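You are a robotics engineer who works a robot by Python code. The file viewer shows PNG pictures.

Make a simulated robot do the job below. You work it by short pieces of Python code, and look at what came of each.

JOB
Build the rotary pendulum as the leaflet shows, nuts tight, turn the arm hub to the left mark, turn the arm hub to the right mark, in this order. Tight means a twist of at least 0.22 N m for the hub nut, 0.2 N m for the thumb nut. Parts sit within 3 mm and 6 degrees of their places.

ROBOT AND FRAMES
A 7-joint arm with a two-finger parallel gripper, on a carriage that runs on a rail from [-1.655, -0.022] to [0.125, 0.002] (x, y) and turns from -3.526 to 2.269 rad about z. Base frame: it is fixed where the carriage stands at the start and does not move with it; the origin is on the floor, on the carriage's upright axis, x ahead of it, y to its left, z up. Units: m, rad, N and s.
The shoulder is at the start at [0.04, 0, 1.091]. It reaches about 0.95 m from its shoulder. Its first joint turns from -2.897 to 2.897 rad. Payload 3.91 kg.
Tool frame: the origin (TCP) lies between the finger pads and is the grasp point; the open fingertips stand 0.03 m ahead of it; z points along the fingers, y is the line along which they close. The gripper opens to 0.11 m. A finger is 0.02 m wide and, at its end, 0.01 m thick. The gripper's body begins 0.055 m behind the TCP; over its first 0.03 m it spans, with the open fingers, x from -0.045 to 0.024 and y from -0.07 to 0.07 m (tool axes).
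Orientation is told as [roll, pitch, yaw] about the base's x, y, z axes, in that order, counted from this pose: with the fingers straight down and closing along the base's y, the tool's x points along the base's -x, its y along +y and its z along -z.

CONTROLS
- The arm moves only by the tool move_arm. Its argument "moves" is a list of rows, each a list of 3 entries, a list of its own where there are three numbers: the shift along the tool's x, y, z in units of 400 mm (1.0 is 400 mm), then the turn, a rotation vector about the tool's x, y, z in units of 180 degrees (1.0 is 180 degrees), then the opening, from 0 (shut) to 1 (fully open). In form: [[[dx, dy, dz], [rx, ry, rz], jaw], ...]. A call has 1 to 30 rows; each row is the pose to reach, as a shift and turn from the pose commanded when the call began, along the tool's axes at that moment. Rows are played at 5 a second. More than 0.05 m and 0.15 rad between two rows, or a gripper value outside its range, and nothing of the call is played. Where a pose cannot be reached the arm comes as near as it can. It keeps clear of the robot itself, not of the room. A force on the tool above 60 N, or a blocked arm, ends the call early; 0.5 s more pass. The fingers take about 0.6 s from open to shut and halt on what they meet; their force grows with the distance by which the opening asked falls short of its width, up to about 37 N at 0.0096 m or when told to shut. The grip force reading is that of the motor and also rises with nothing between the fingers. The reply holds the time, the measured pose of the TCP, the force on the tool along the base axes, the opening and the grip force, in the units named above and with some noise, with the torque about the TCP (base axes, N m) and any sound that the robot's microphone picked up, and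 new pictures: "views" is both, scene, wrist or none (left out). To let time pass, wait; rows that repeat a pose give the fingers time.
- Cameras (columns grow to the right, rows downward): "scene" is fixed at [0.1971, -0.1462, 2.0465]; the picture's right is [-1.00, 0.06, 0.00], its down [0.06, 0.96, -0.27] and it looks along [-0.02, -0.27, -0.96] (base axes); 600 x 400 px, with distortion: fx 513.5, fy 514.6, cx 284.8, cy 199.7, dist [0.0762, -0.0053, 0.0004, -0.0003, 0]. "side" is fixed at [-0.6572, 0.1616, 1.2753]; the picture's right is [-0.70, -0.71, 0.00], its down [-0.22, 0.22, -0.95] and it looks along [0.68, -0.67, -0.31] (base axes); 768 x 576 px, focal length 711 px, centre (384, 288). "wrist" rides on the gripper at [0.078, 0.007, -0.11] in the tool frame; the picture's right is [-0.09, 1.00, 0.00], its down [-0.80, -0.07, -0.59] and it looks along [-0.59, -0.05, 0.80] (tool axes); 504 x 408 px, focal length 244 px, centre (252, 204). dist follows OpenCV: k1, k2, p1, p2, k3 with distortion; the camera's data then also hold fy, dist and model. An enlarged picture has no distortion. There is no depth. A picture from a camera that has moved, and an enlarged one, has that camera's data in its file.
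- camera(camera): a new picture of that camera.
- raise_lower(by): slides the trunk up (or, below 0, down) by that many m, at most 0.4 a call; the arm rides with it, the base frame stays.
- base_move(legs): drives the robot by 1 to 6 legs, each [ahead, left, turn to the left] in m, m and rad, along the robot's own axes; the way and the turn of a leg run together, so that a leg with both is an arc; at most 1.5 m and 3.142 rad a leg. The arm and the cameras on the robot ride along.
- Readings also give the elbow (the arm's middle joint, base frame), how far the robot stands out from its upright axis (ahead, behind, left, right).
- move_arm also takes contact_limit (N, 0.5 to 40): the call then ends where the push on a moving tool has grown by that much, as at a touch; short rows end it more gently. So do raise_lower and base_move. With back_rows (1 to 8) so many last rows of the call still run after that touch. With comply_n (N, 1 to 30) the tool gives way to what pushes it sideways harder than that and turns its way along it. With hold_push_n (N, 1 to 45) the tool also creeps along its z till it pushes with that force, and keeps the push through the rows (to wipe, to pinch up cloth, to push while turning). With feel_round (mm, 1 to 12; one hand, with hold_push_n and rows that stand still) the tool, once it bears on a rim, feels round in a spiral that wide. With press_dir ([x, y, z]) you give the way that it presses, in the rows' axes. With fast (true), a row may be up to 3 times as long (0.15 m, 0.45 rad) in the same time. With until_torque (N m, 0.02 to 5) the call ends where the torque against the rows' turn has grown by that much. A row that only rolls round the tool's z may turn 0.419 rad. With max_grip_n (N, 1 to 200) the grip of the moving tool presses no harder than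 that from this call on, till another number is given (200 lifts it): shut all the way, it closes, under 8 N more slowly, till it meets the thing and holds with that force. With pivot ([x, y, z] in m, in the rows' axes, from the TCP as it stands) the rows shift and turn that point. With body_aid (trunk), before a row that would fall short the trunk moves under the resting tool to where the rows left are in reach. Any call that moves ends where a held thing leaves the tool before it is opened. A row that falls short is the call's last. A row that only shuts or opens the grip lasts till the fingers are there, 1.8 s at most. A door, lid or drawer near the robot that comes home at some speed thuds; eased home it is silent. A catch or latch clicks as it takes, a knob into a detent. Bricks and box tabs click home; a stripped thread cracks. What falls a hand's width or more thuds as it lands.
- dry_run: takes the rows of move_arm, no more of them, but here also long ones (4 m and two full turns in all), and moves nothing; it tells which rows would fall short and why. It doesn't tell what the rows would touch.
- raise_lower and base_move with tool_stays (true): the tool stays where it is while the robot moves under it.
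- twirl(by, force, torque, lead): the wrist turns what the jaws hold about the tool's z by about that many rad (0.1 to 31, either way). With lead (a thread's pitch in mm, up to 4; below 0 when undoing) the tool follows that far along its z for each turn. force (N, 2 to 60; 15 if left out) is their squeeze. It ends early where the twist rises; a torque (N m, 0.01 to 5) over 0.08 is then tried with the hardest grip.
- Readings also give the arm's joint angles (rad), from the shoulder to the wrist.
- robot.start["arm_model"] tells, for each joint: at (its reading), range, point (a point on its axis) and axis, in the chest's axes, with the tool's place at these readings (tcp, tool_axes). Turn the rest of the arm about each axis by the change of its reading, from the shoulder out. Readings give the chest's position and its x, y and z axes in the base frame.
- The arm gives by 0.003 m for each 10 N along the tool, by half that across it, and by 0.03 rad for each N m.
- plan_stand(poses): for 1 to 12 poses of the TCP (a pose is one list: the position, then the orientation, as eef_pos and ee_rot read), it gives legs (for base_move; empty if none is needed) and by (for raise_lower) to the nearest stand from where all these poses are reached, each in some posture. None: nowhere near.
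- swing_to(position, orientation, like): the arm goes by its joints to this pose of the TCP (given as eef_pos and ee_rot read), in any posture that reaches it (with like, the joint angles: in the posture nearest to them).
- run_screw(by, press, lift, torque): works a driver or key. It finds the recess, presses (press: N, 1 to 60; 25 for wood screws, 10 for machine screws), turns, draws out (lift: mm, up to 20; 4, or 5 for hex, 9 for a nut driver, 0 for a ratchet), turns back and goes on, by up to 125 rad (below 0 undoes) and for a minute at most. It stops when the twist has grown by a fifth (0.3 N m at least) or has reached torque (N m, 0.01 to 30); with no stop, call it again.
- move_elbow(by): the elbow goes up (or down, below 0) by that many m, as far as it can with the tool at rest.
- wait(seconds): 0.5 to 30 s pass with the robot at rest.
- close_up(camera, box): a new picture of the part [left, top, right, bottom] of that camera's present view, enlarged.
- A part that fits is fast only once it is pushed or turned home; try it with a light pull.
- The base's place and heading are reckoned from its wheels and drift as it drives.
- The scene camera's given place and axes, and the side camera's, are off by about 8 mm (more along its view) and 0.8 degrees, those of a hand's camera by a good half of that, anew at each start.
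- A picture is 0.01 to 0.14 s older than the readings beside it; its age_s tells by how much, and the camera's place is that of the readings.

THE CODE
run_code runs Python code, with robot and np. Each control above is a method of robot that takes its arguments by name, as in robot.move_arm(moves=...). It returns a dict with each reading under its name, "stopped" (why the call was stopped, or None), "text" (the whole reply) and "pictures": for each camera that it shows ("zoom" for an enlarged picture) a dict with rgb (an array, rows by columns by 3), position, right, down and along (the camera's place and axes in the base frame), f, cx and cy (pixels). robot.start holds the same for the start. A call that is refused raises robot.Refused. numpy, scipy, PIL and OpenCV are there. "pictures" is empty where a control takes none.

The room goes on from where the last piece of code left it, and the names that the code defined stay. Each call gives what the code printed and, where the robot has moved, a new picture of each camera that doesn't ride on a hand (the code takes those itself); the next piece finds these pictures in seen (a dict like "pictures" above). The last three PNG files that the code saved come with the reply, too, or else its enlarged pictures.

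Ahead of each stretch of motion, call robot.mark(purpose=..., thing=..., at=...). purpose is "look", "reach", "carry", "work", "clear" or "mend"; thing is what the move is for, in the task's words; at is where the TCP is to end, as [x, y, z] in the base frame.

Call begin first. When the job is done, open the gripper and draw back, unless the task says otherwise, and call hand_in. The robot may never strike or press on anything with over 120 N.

Request:
begin()

```text
The code runs in /workdir/runs/start0.
time: 0.0
eef_pos: [0.3659, -0.2737, 1.2743]
ee_rot: [0.0, 0.0, -0.001]
wrist_force: [0.3, 0.2, -0.4]
wrist_torque: [-0.02, -0.01, 0.0]
width: 0.11
grasp_force: 0.1
joint angles: [0.895, 0.07, 0.209, 1.573, -0.014, 1.499, -0.686]
elbow: [0.0872, -0.0424, 1.4693]
trunk travel left (down, up): [-0.536, 0.054]
robot x, y, heading: [-0.0012, -0.0024, 0.001]
stands out: [0.42, 1.866, 0.22, 0.344]
chest position: [0.001, -0.0009, 1.0907]
chest axes: [[1.0, 0.0, 0.0], [0.0, 1.0, 0.0], [0.0, 0.0, 1.0]]
at 0 s; pictures: scene, side
```

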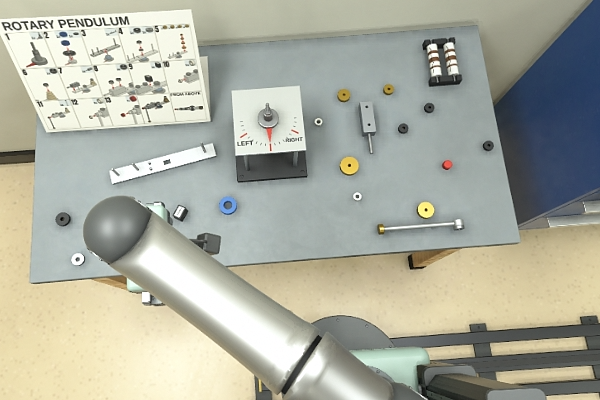

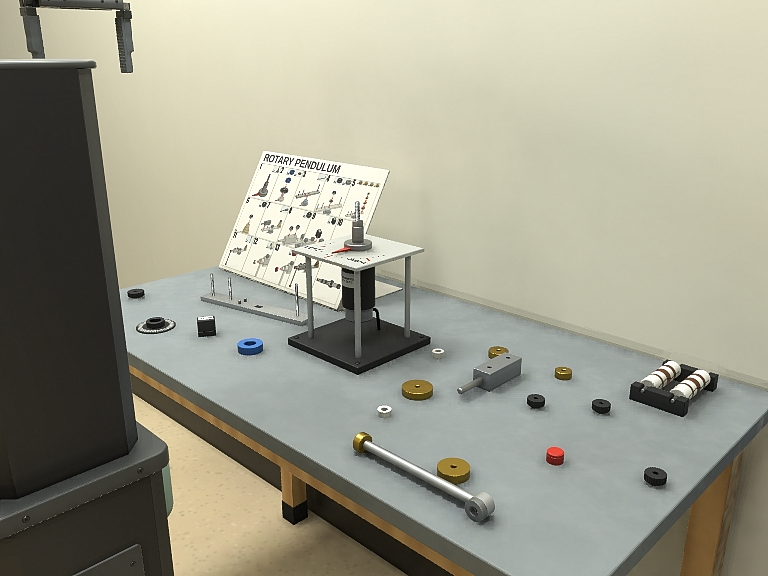

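```python
from PIL import Image
print(robot.start.keys())
for k,v in robot.start.items():
    if k!='pictures': print(k, v)
for k,p in robot.start['pictures'].items():
    print(k,{a:b for a,b in p.items() if a!='rgb'})
r=robot.close_up(camera='scene',box=[0,0,220,140])
p=r['pictures']['zoom']; print({a:b for a,b in p.items() if a!='rgb'}, p['rgb'].shape)
```

```text
dict_keys(['stopped', 'text', 'time', 'eef_pos', 'ee_rot', 'wrist_force', 'wrist_torque', 'width', 'grasp_force', 'joint angles', 'elbow', 'trunk travel left (down, up)', 'robot x, y, heading', 'stands out', 'chest position', 'chest axes', 'pictures', 'arm_model'])
stopped None
text time: 0.0
eef_pos: [0.3659, -0.2737, 1.2743]
ee_rot: [0.0, 0.0, -0.001]
wrist_force: [0.3, 0.2, -0.4]
wrist_torque: [-0.02, -0.01, 0.0]
width: 0.11
grasp_force: 0.1
joint angles: [0.895, 0.07, 0.209, 1.573, -0.014, 1.499, -0.686]
elbow: [0.0872, -0.0424, 1.4693]
trunk travel left (down, up): [-0.536, 0.054]
robot x, y, heading: [-0.0012, -0.0024, 0.001]
stands out: [0.42, 1.866, 0.22, 0.344]
chest position: [0.001, -0.0009, 1.0907]
chest axes: [[1.0, 0.0, 0.0], [0.0, 1.0, 0.0], [0.0, 0.0, 1.0]]
time 0.0
eef_pos [0.3659, -0.2737, 1.2743]
ee_rot [0.0, 0.0, -0.001]
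wrist_force [0.3, 0.2, -0.4]
wrist_torque [-0.02, -0.01, 0.0]
width 0.11
grasp_force 0.1
joint angles [0.895, 0.07, 0.209, 1.573, -0.014, 1.499, -0.686]
elbow [0.0872, -0.0424, 1.4693]
trunk travel left (down, up) [-0.536, 0.054]
robot x, y, heading [-0.0012, -0.0024, 0.001]
stands out [0.42, 1.866, 0.22, 0.344]
chest position [0.001, -0.0009, 1.0907]
chest axes [[1.0, 0.0, 0.0], [0.0, 1.0, 0.0], [0.0, 0.0, 1.0]]
arm_model {'at': [0.895, 0.06999, 0.20874, 1.57341, -0.01449, 1.49959, -0.68557], 'range': [[-2.86234, 2.86234], [-1.46608, 2.05949], [-2.56563, 2.56563], [0.03491, 2.56563], [-2.86234, 2.86234], [-2.00713, 2.00713], [-3.00197, 3.00197]], 'point': [[0.04, 0.0, -0.16], [0.04, 0.0, 0.0], [0.045, -0.0062, 0.1137], [0.0858, -0.0446, 0.3765], [0.1765, -0.1195, 0.406], [0.3655, -0.2741, 0.3886], [0.3655, -0.2741, 0.3186]], 'axis': [[0.0, 0.0, -1.0], [0.7802, 0.6255, 0.0], [0.0437, -0.0546, 0.9976], [0.634, 0.7732, 0.0145], [0.772, -0.6317, -0.071], [0.6333, 0.7739, 0.0001], [0.0001, 0.0, -1.0]], 'slides': [False, False, False, False, False, False, False], 'tcp': [0.3655, -0.2741, 0.1836], 'tool_axes': [[-1.0, 0.0001, -0.0001], [0.0001, 1.0, 0.0], [0.0001, 0.0, -1.0]]}
scene {'position': array([ 0.1971, -0.1462,  2.0465]), 'right': array([-0.9984,  0.0574,  0.    ]), 'down': array([ 0.0552,  0.9613, -0.2698]), 'along': array([-0.0155, -0.2694, -0.9629]), 'f': 513.5, 'cx': 284.8, 'cy': 199.7, 'fy': 514.6, 'dist': array([ 0.0762, -0.0053,  0.0004, -0.0003,  0.    ]), 'model': 'radial', 'age_s': 0.021}
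wrist {'position': array([ 0.2869, -0.2674,  1.3839]), 'right': array([0.0886, 0.9961, 0.    ]), 'down': array([ 0.8006, -0.0713,  0.595 ]), 'along': array([ 0.5927, -0.0527, -0.8037]), 'f': 244.4, 'cx': 252.0, 'cy': 204.0, 'age_s': 0.04}
side {'position': array([-0.6572,  0.1616,  1.2753]), 'right': array([-0.7034, -0.7108,  0.    ]), 'down': array([-0.2217,  0.2194, -0.9501]), 'along': array([ 0.6753, -0.6683, -0.3119]), 'f': 710.6, 'cx': 384.0, 'cy': 288.0, 'age_s': 0.03}
{'position': array([ 0.1971, -0.1462,  2.0465]), 'right': array([-0.9984,  0.0574,  0.    ]), 'down': array([ 0.0552,  0.9613, -0.2698]), 'along': array([-0.0155, -0.2694, -0.9629]), 'f': 1437.0, 'cx': 778.9, 'cy': 554.9, 'age_s': 0.021} (396, 600, 3)
at 0 s; pictures: 002_zoom.png
```

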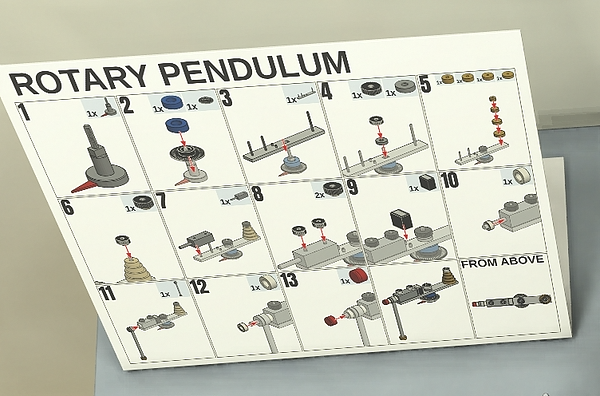

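```python
import cv2
def zoom(cam,box,name=None,scale=1):
    p=robot.close_up(camera=cam,box=box)['pictures']['zoom']
    if name:
        im=Image.fromarray(p['rgb'])
        if scale!=1: im=im.resize((int(im.width*scale),int(im.height*scale)),Image.LANCZOS)
        im.save(name+'.png')
    return p
a=zoom('scene',[0,28,90,82],'a',2)
b=zoom('scene',[75,24,165,78],'b',2)
c=zoom('scene',[125,18,215,72],'c',2)
```

```text
at 0 s; pictures: a.png, b.png, c.png
```

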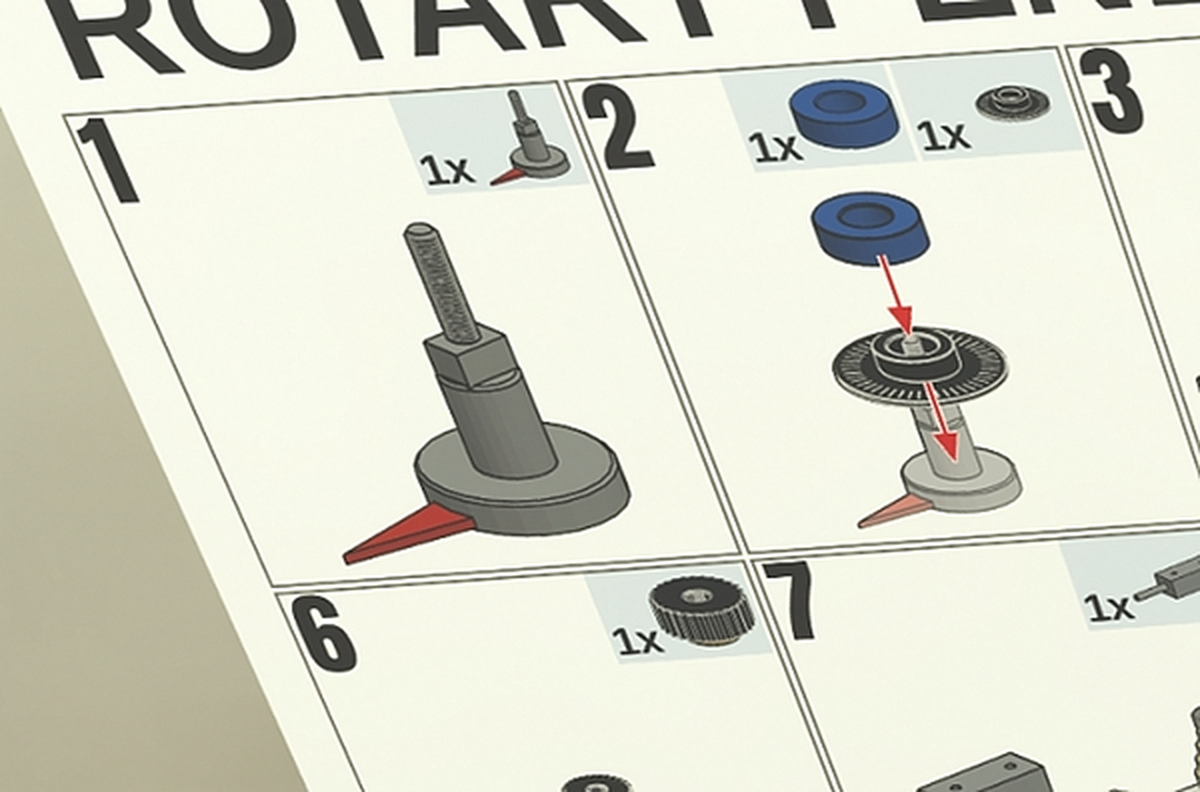

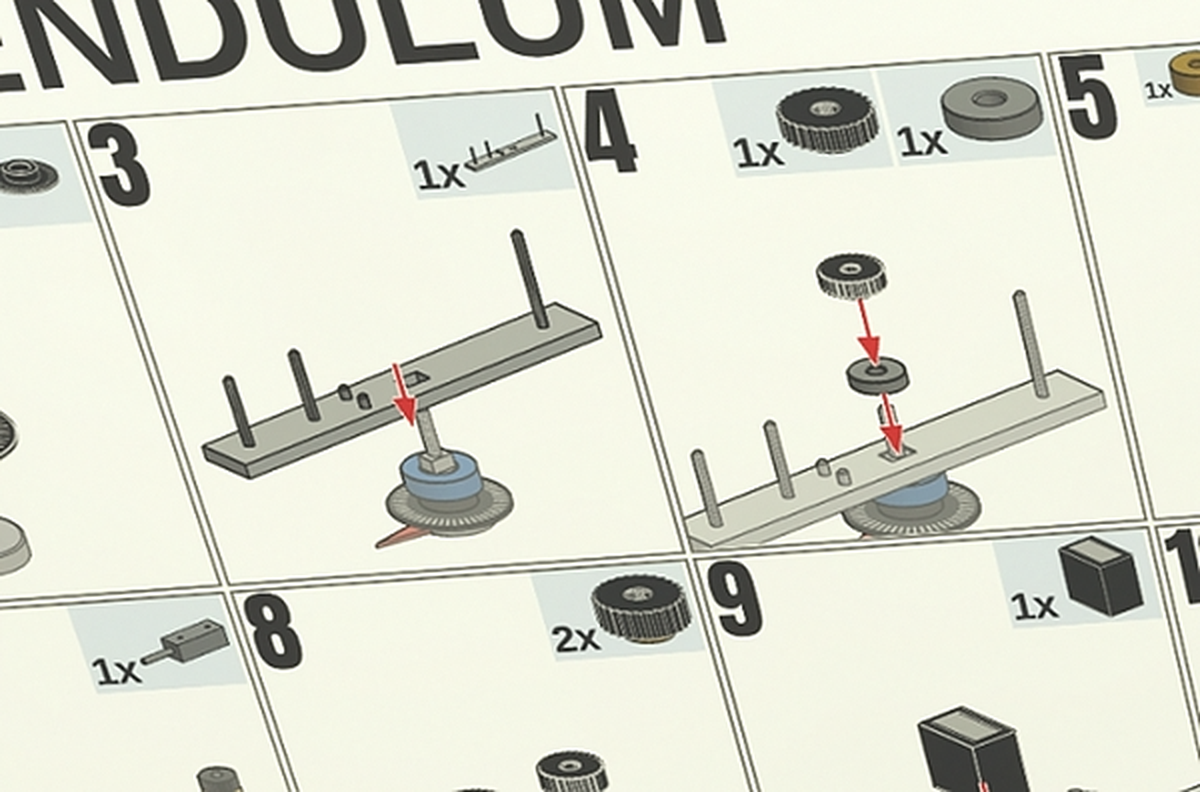

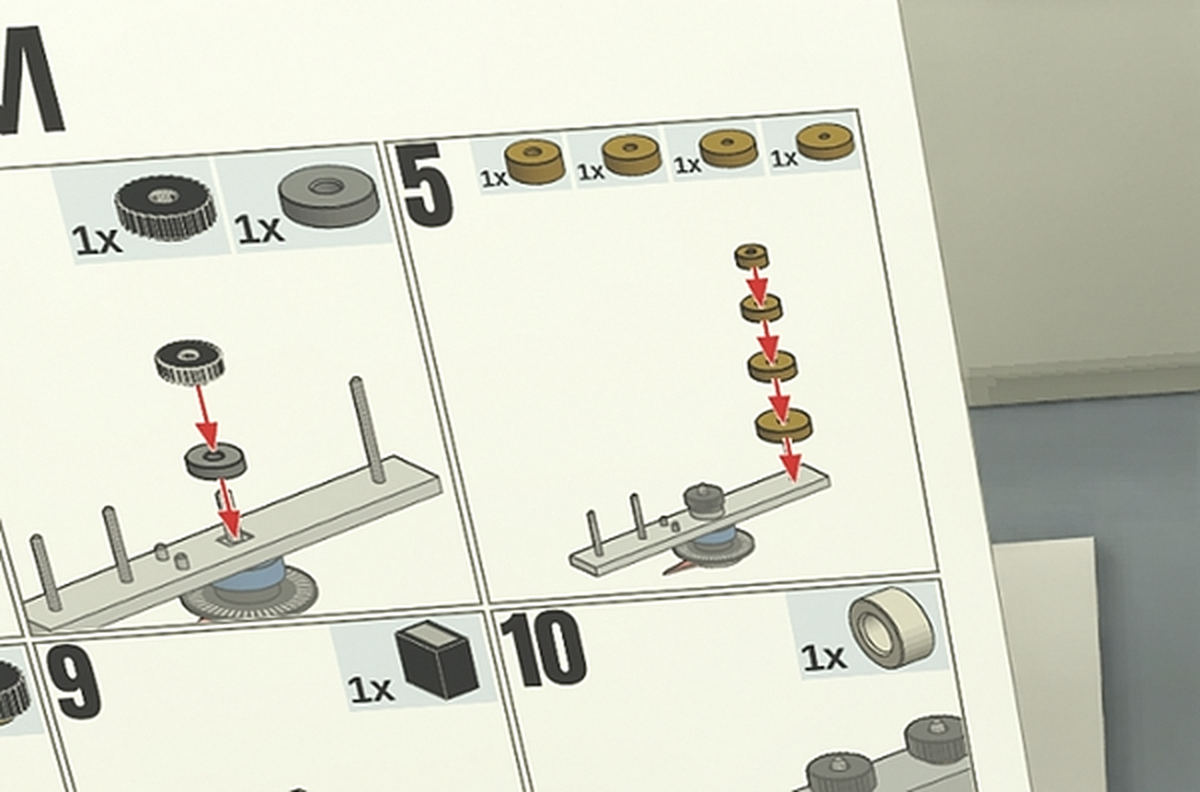

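```python
a=zoom('scene',[15,62,115,135],'a',2)
b=zoom('scene',[80,58,170,130],'b',2)
c=zoom('scene',[130,55,215,128],'c',2)
```

```text
at 0 s; pictures: a.png, b.png, c.png
```

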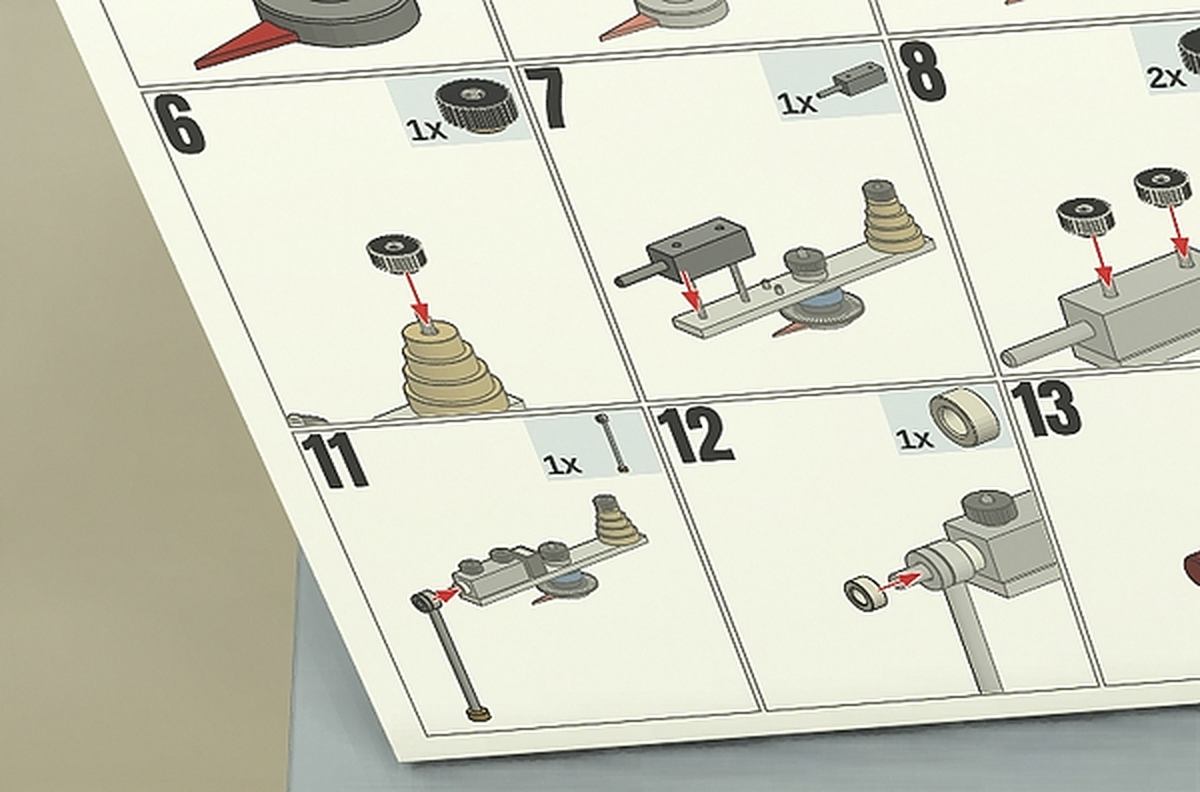

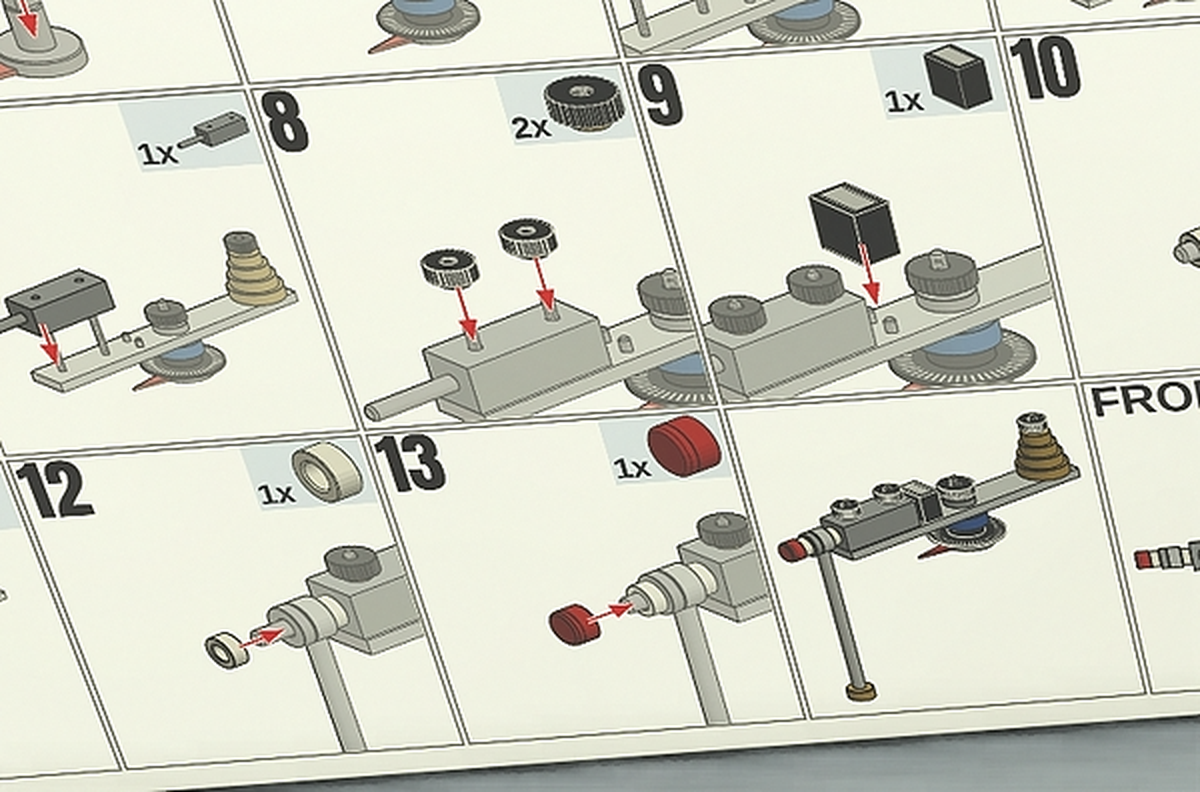

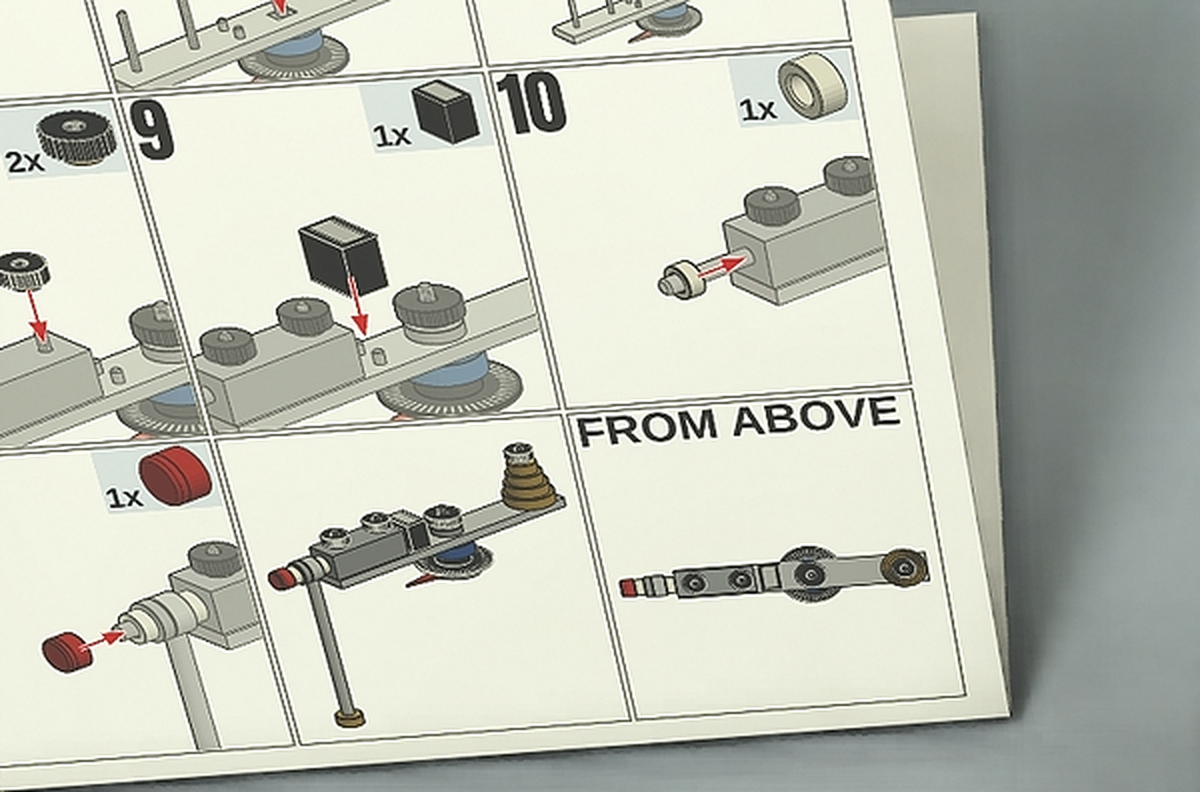

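```python
a=zoom('scene',[215,70,335,190],'a',2)
b=zoom('scene',[95,130,245,230],'b',2)
c=zoom('scene',[30,190,180,290],'c',2)
```

```text
at 0 s; pictures: a.png, b.png, c.png
```

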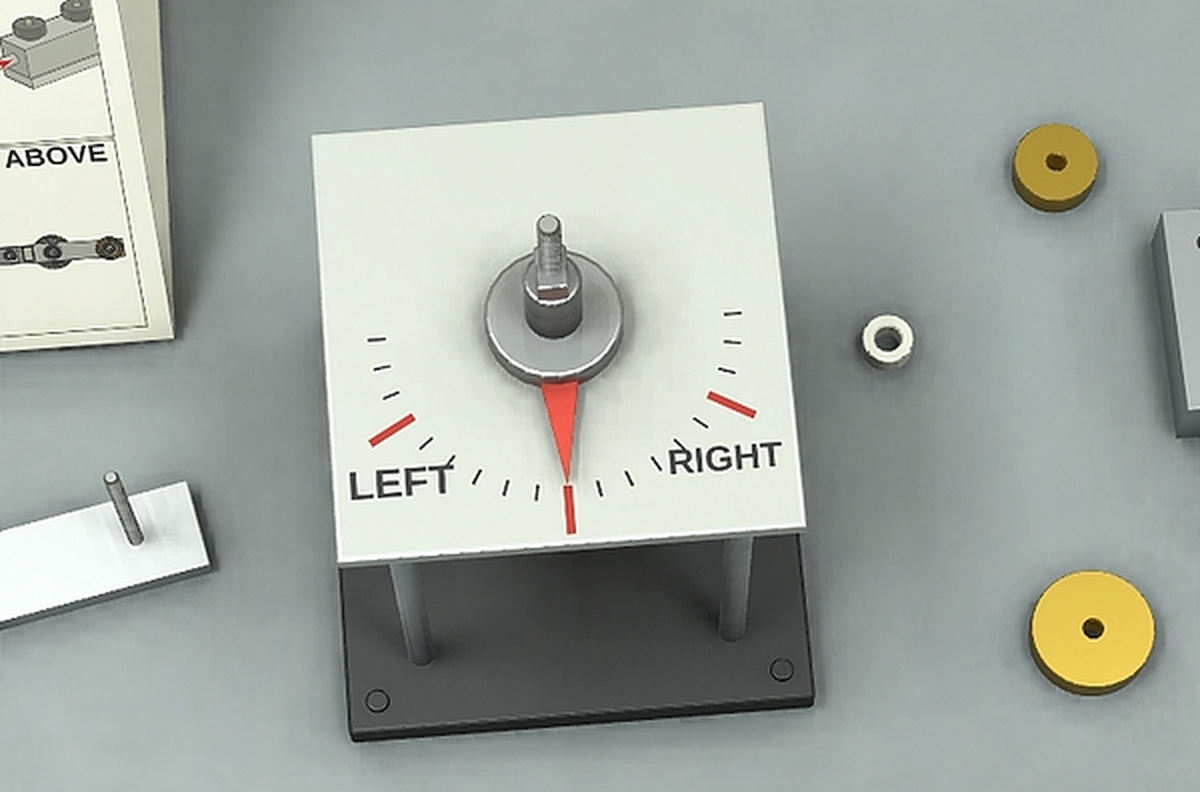

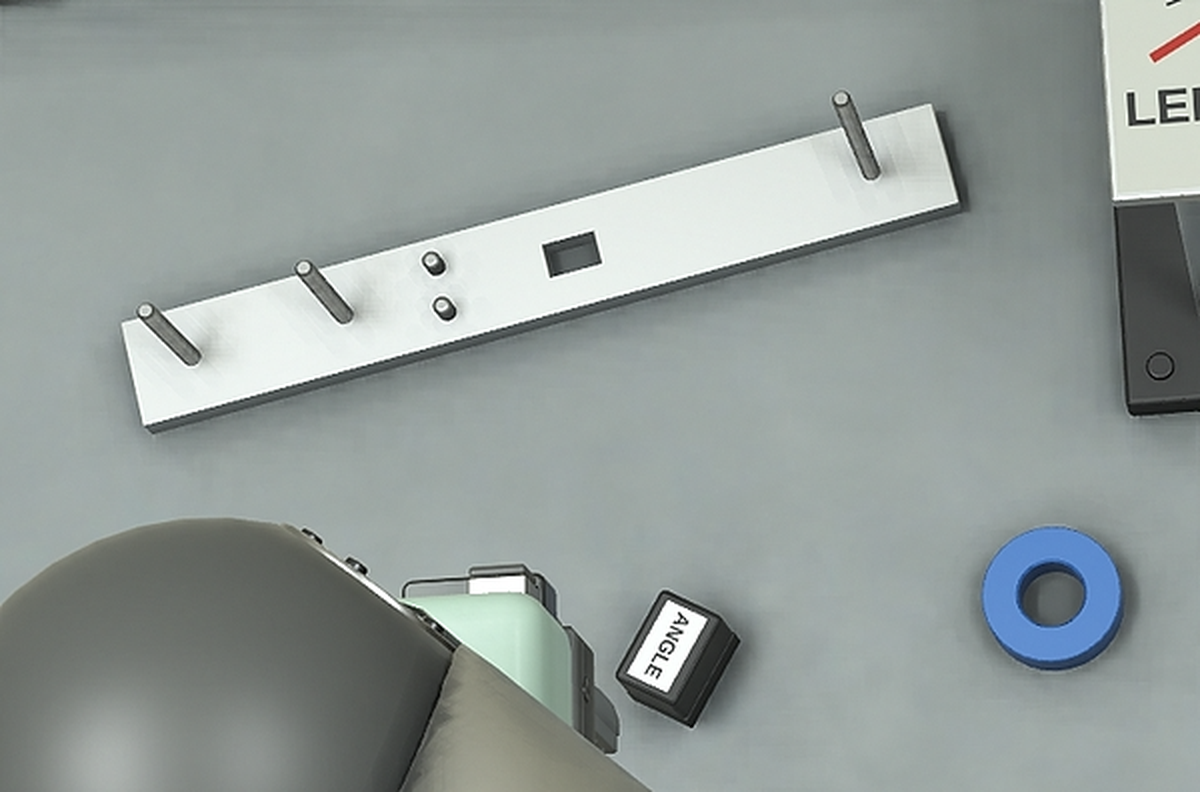

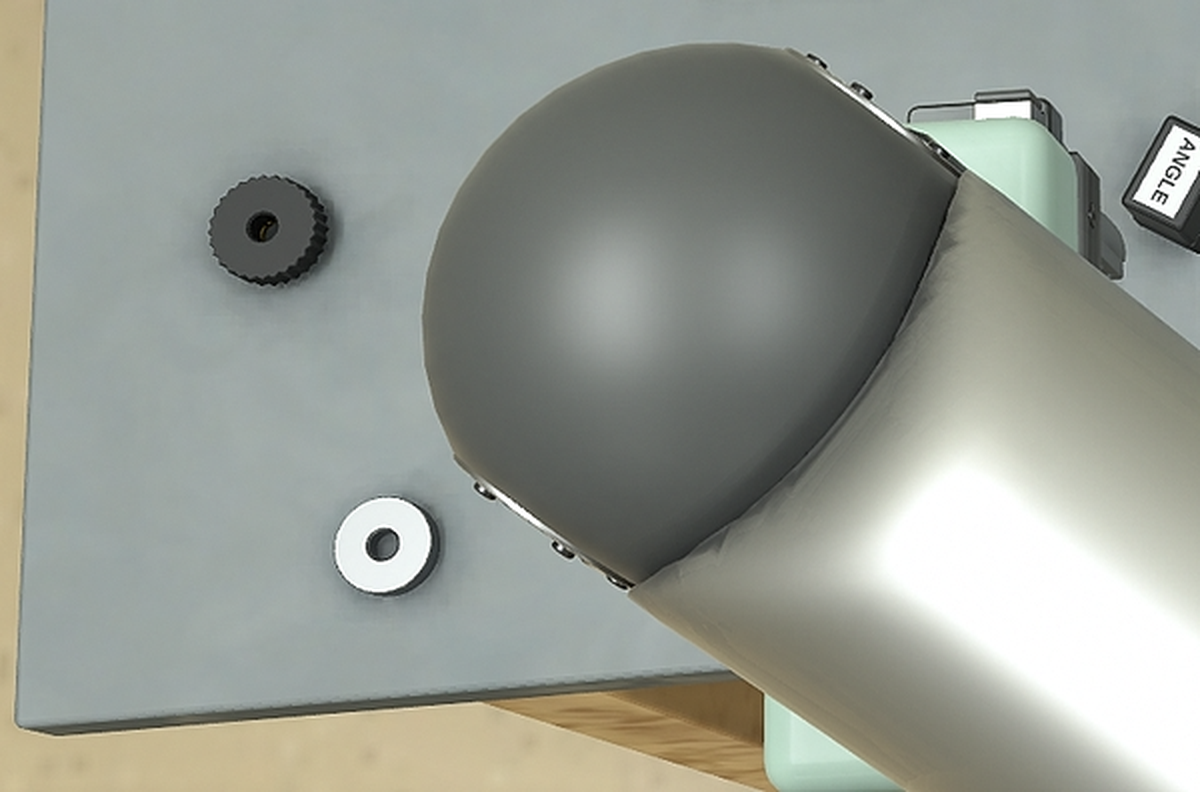

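```python
a=zoom('scene',[300,75,450,175],'a',2)
b=zoom('scene',[335,140,500,245],'b',2)
c=zoom('scene',[390,25,500,125],'c',2)
```

```text
at 0 s; pictures: a.png, b.png, c.png
```

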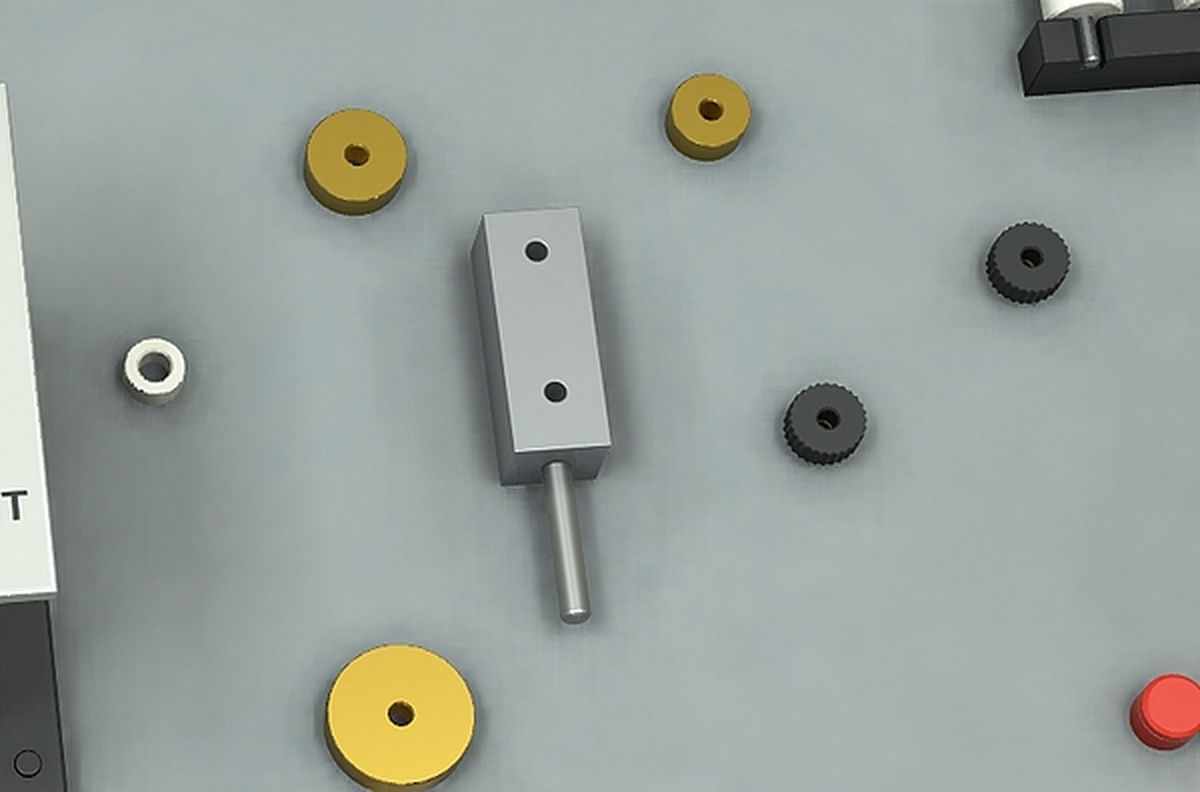

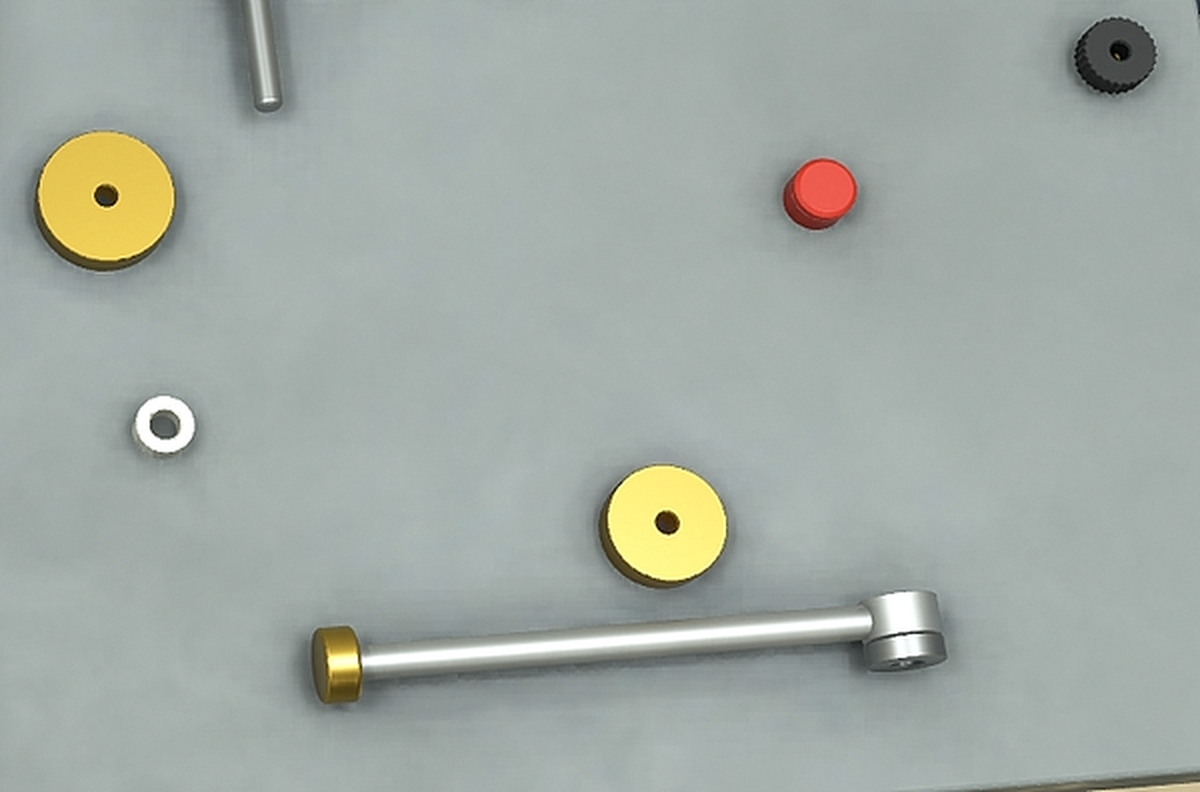

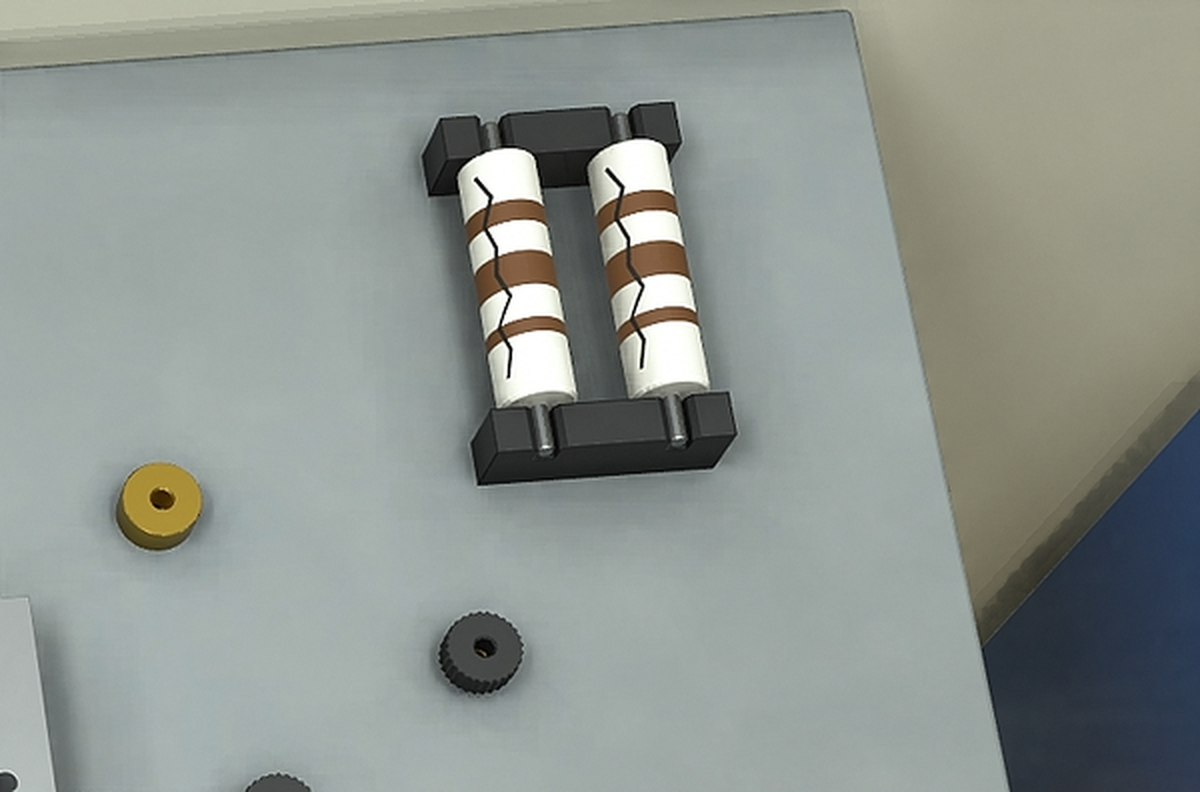

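```python
a=zoom('side',[270,185,450,380],'a',1.5)
b=zoom('side',[115,255,315,375],'b',1.5)
c=zoom('side',[340,330,730,540],'c',1.5)
```

```text
at 0 s; pictures: a.png, b.png, c.png
```

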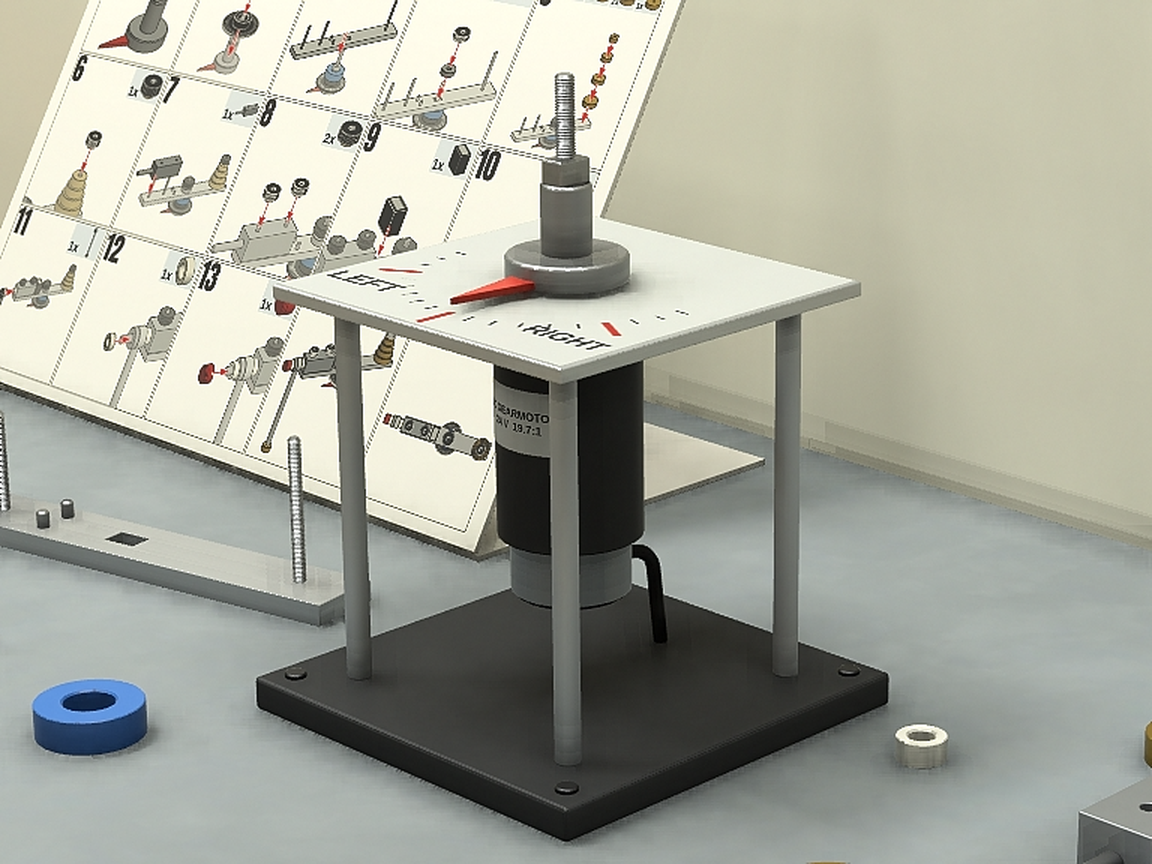

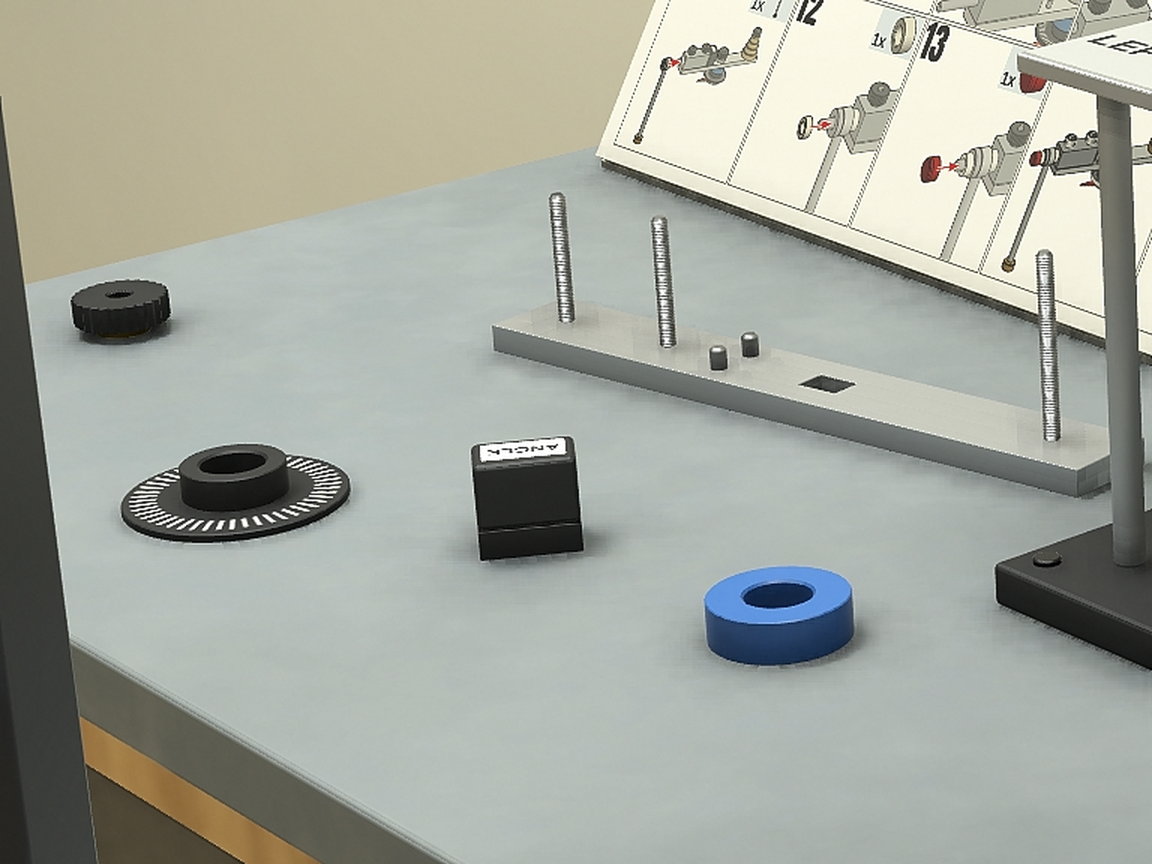

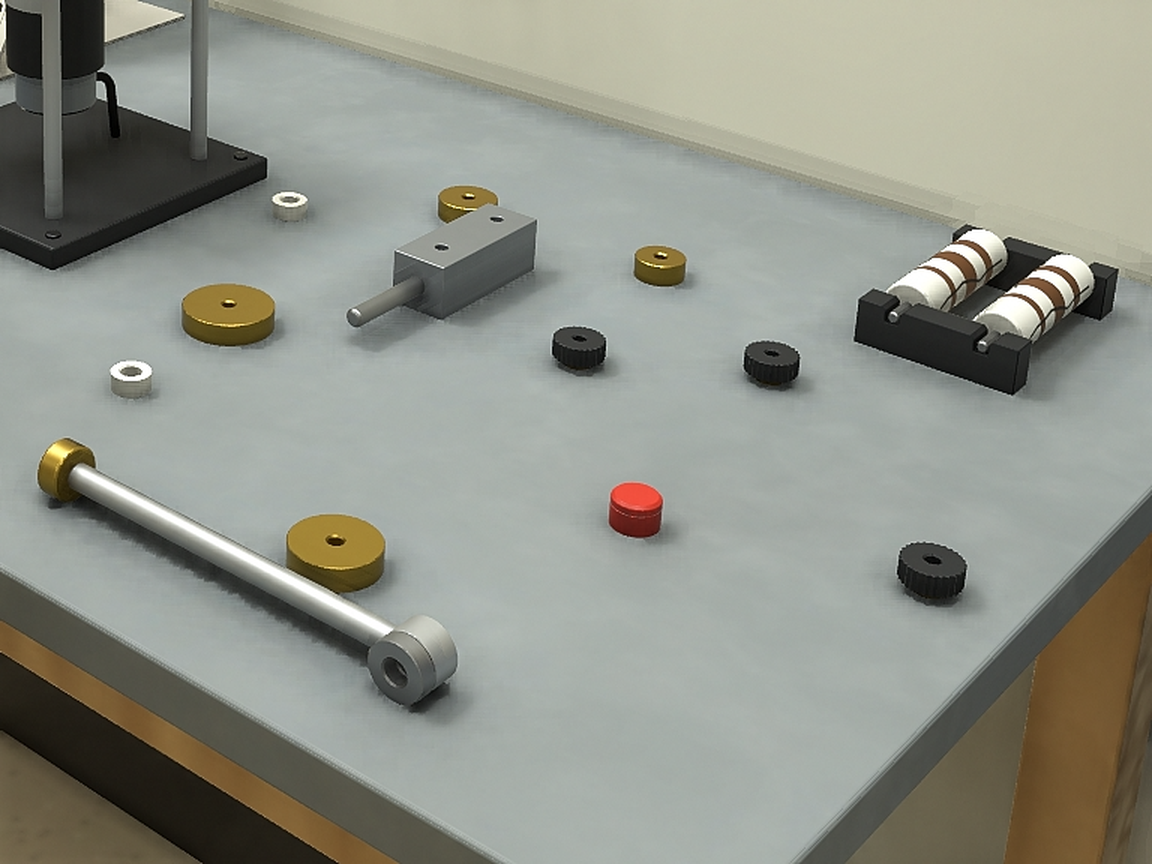

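```python
import time
from scipy.spatial.transform import Rotation as Rot
from scipy.optimize import least_squares
np.set_printoptions(precision=4,suppress=True,linewidth=160)
def show(p,name,scale=1):
    rgb=p['rgb'] if isinstance(p,dict) else p
    im=Image.fromarray(rgb)
    if scale!=1: im=im.resize((int(im.width*scale),int(im.height*scale)),Image.LANCZOS)
    im.save(name+'.png')
r=robot.camera(camera='wrist')
print(r.keys()); print(r['text'])
w=r['pictures']['wrist']; show(w,'a',2)
print({a:b for a,b in w.items() if a!='rgb'})
p=zoom('side',[0,0,160,120],'b',1.5)
print({a:b for a,b in p.items() if a!='rgb'},p['rgb'].shape)
p=zoom('wrist',[0,100,252,304],'c',2)
print({a:b for a,b in p.items() if a!='rgb'},p['rgb'].shape)
```

```text
dict_keys(['stopped', 'text', 'taken', 'pictures'])
taken
{'position': array([ 0.2869, -0.2674,  1.3839]), 'right': array([0.0886, 0.9961, 0.    ]), 'down': array([ 0.8006, -0.0713,  0.595 ]), 'along': array([ 0.5927, -0.0527, -0.8037]), 'f': 244.4, 'cx': 252.0, 'cy': 204.0, 'age_s': 0.04}
{'position': array([-0.6572,  0.1616,  1.2753]), 'right': array([-0.7034, -0.7108,  0.    ]), 'down': array([-0.2217,  0.2194, -0.9501]), 'along': array([ 0.6753, -0.6683, -0.3119]), 'f': 3411.1, 'cx': 1843.2, 'cy': 1382.4, 'age_s': 0.03} (576, 768, 3)
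{'position': array([ 0.2869, -0.2674,  1.3839]), 'right': array([0.0886, 0.9961, 0.    ]), 'down': array([ 0.8006, -0.0713,  0.595 ]), 'along': array([ 0.5927, -0.0527, -0.8037]), 'f': 488.8, 'cx': 504.0, 'cy': 208.0, 'age_s': 0.04} (408, 504, 3)
at 0 s; pictures: a.png, b.png, c.png
```

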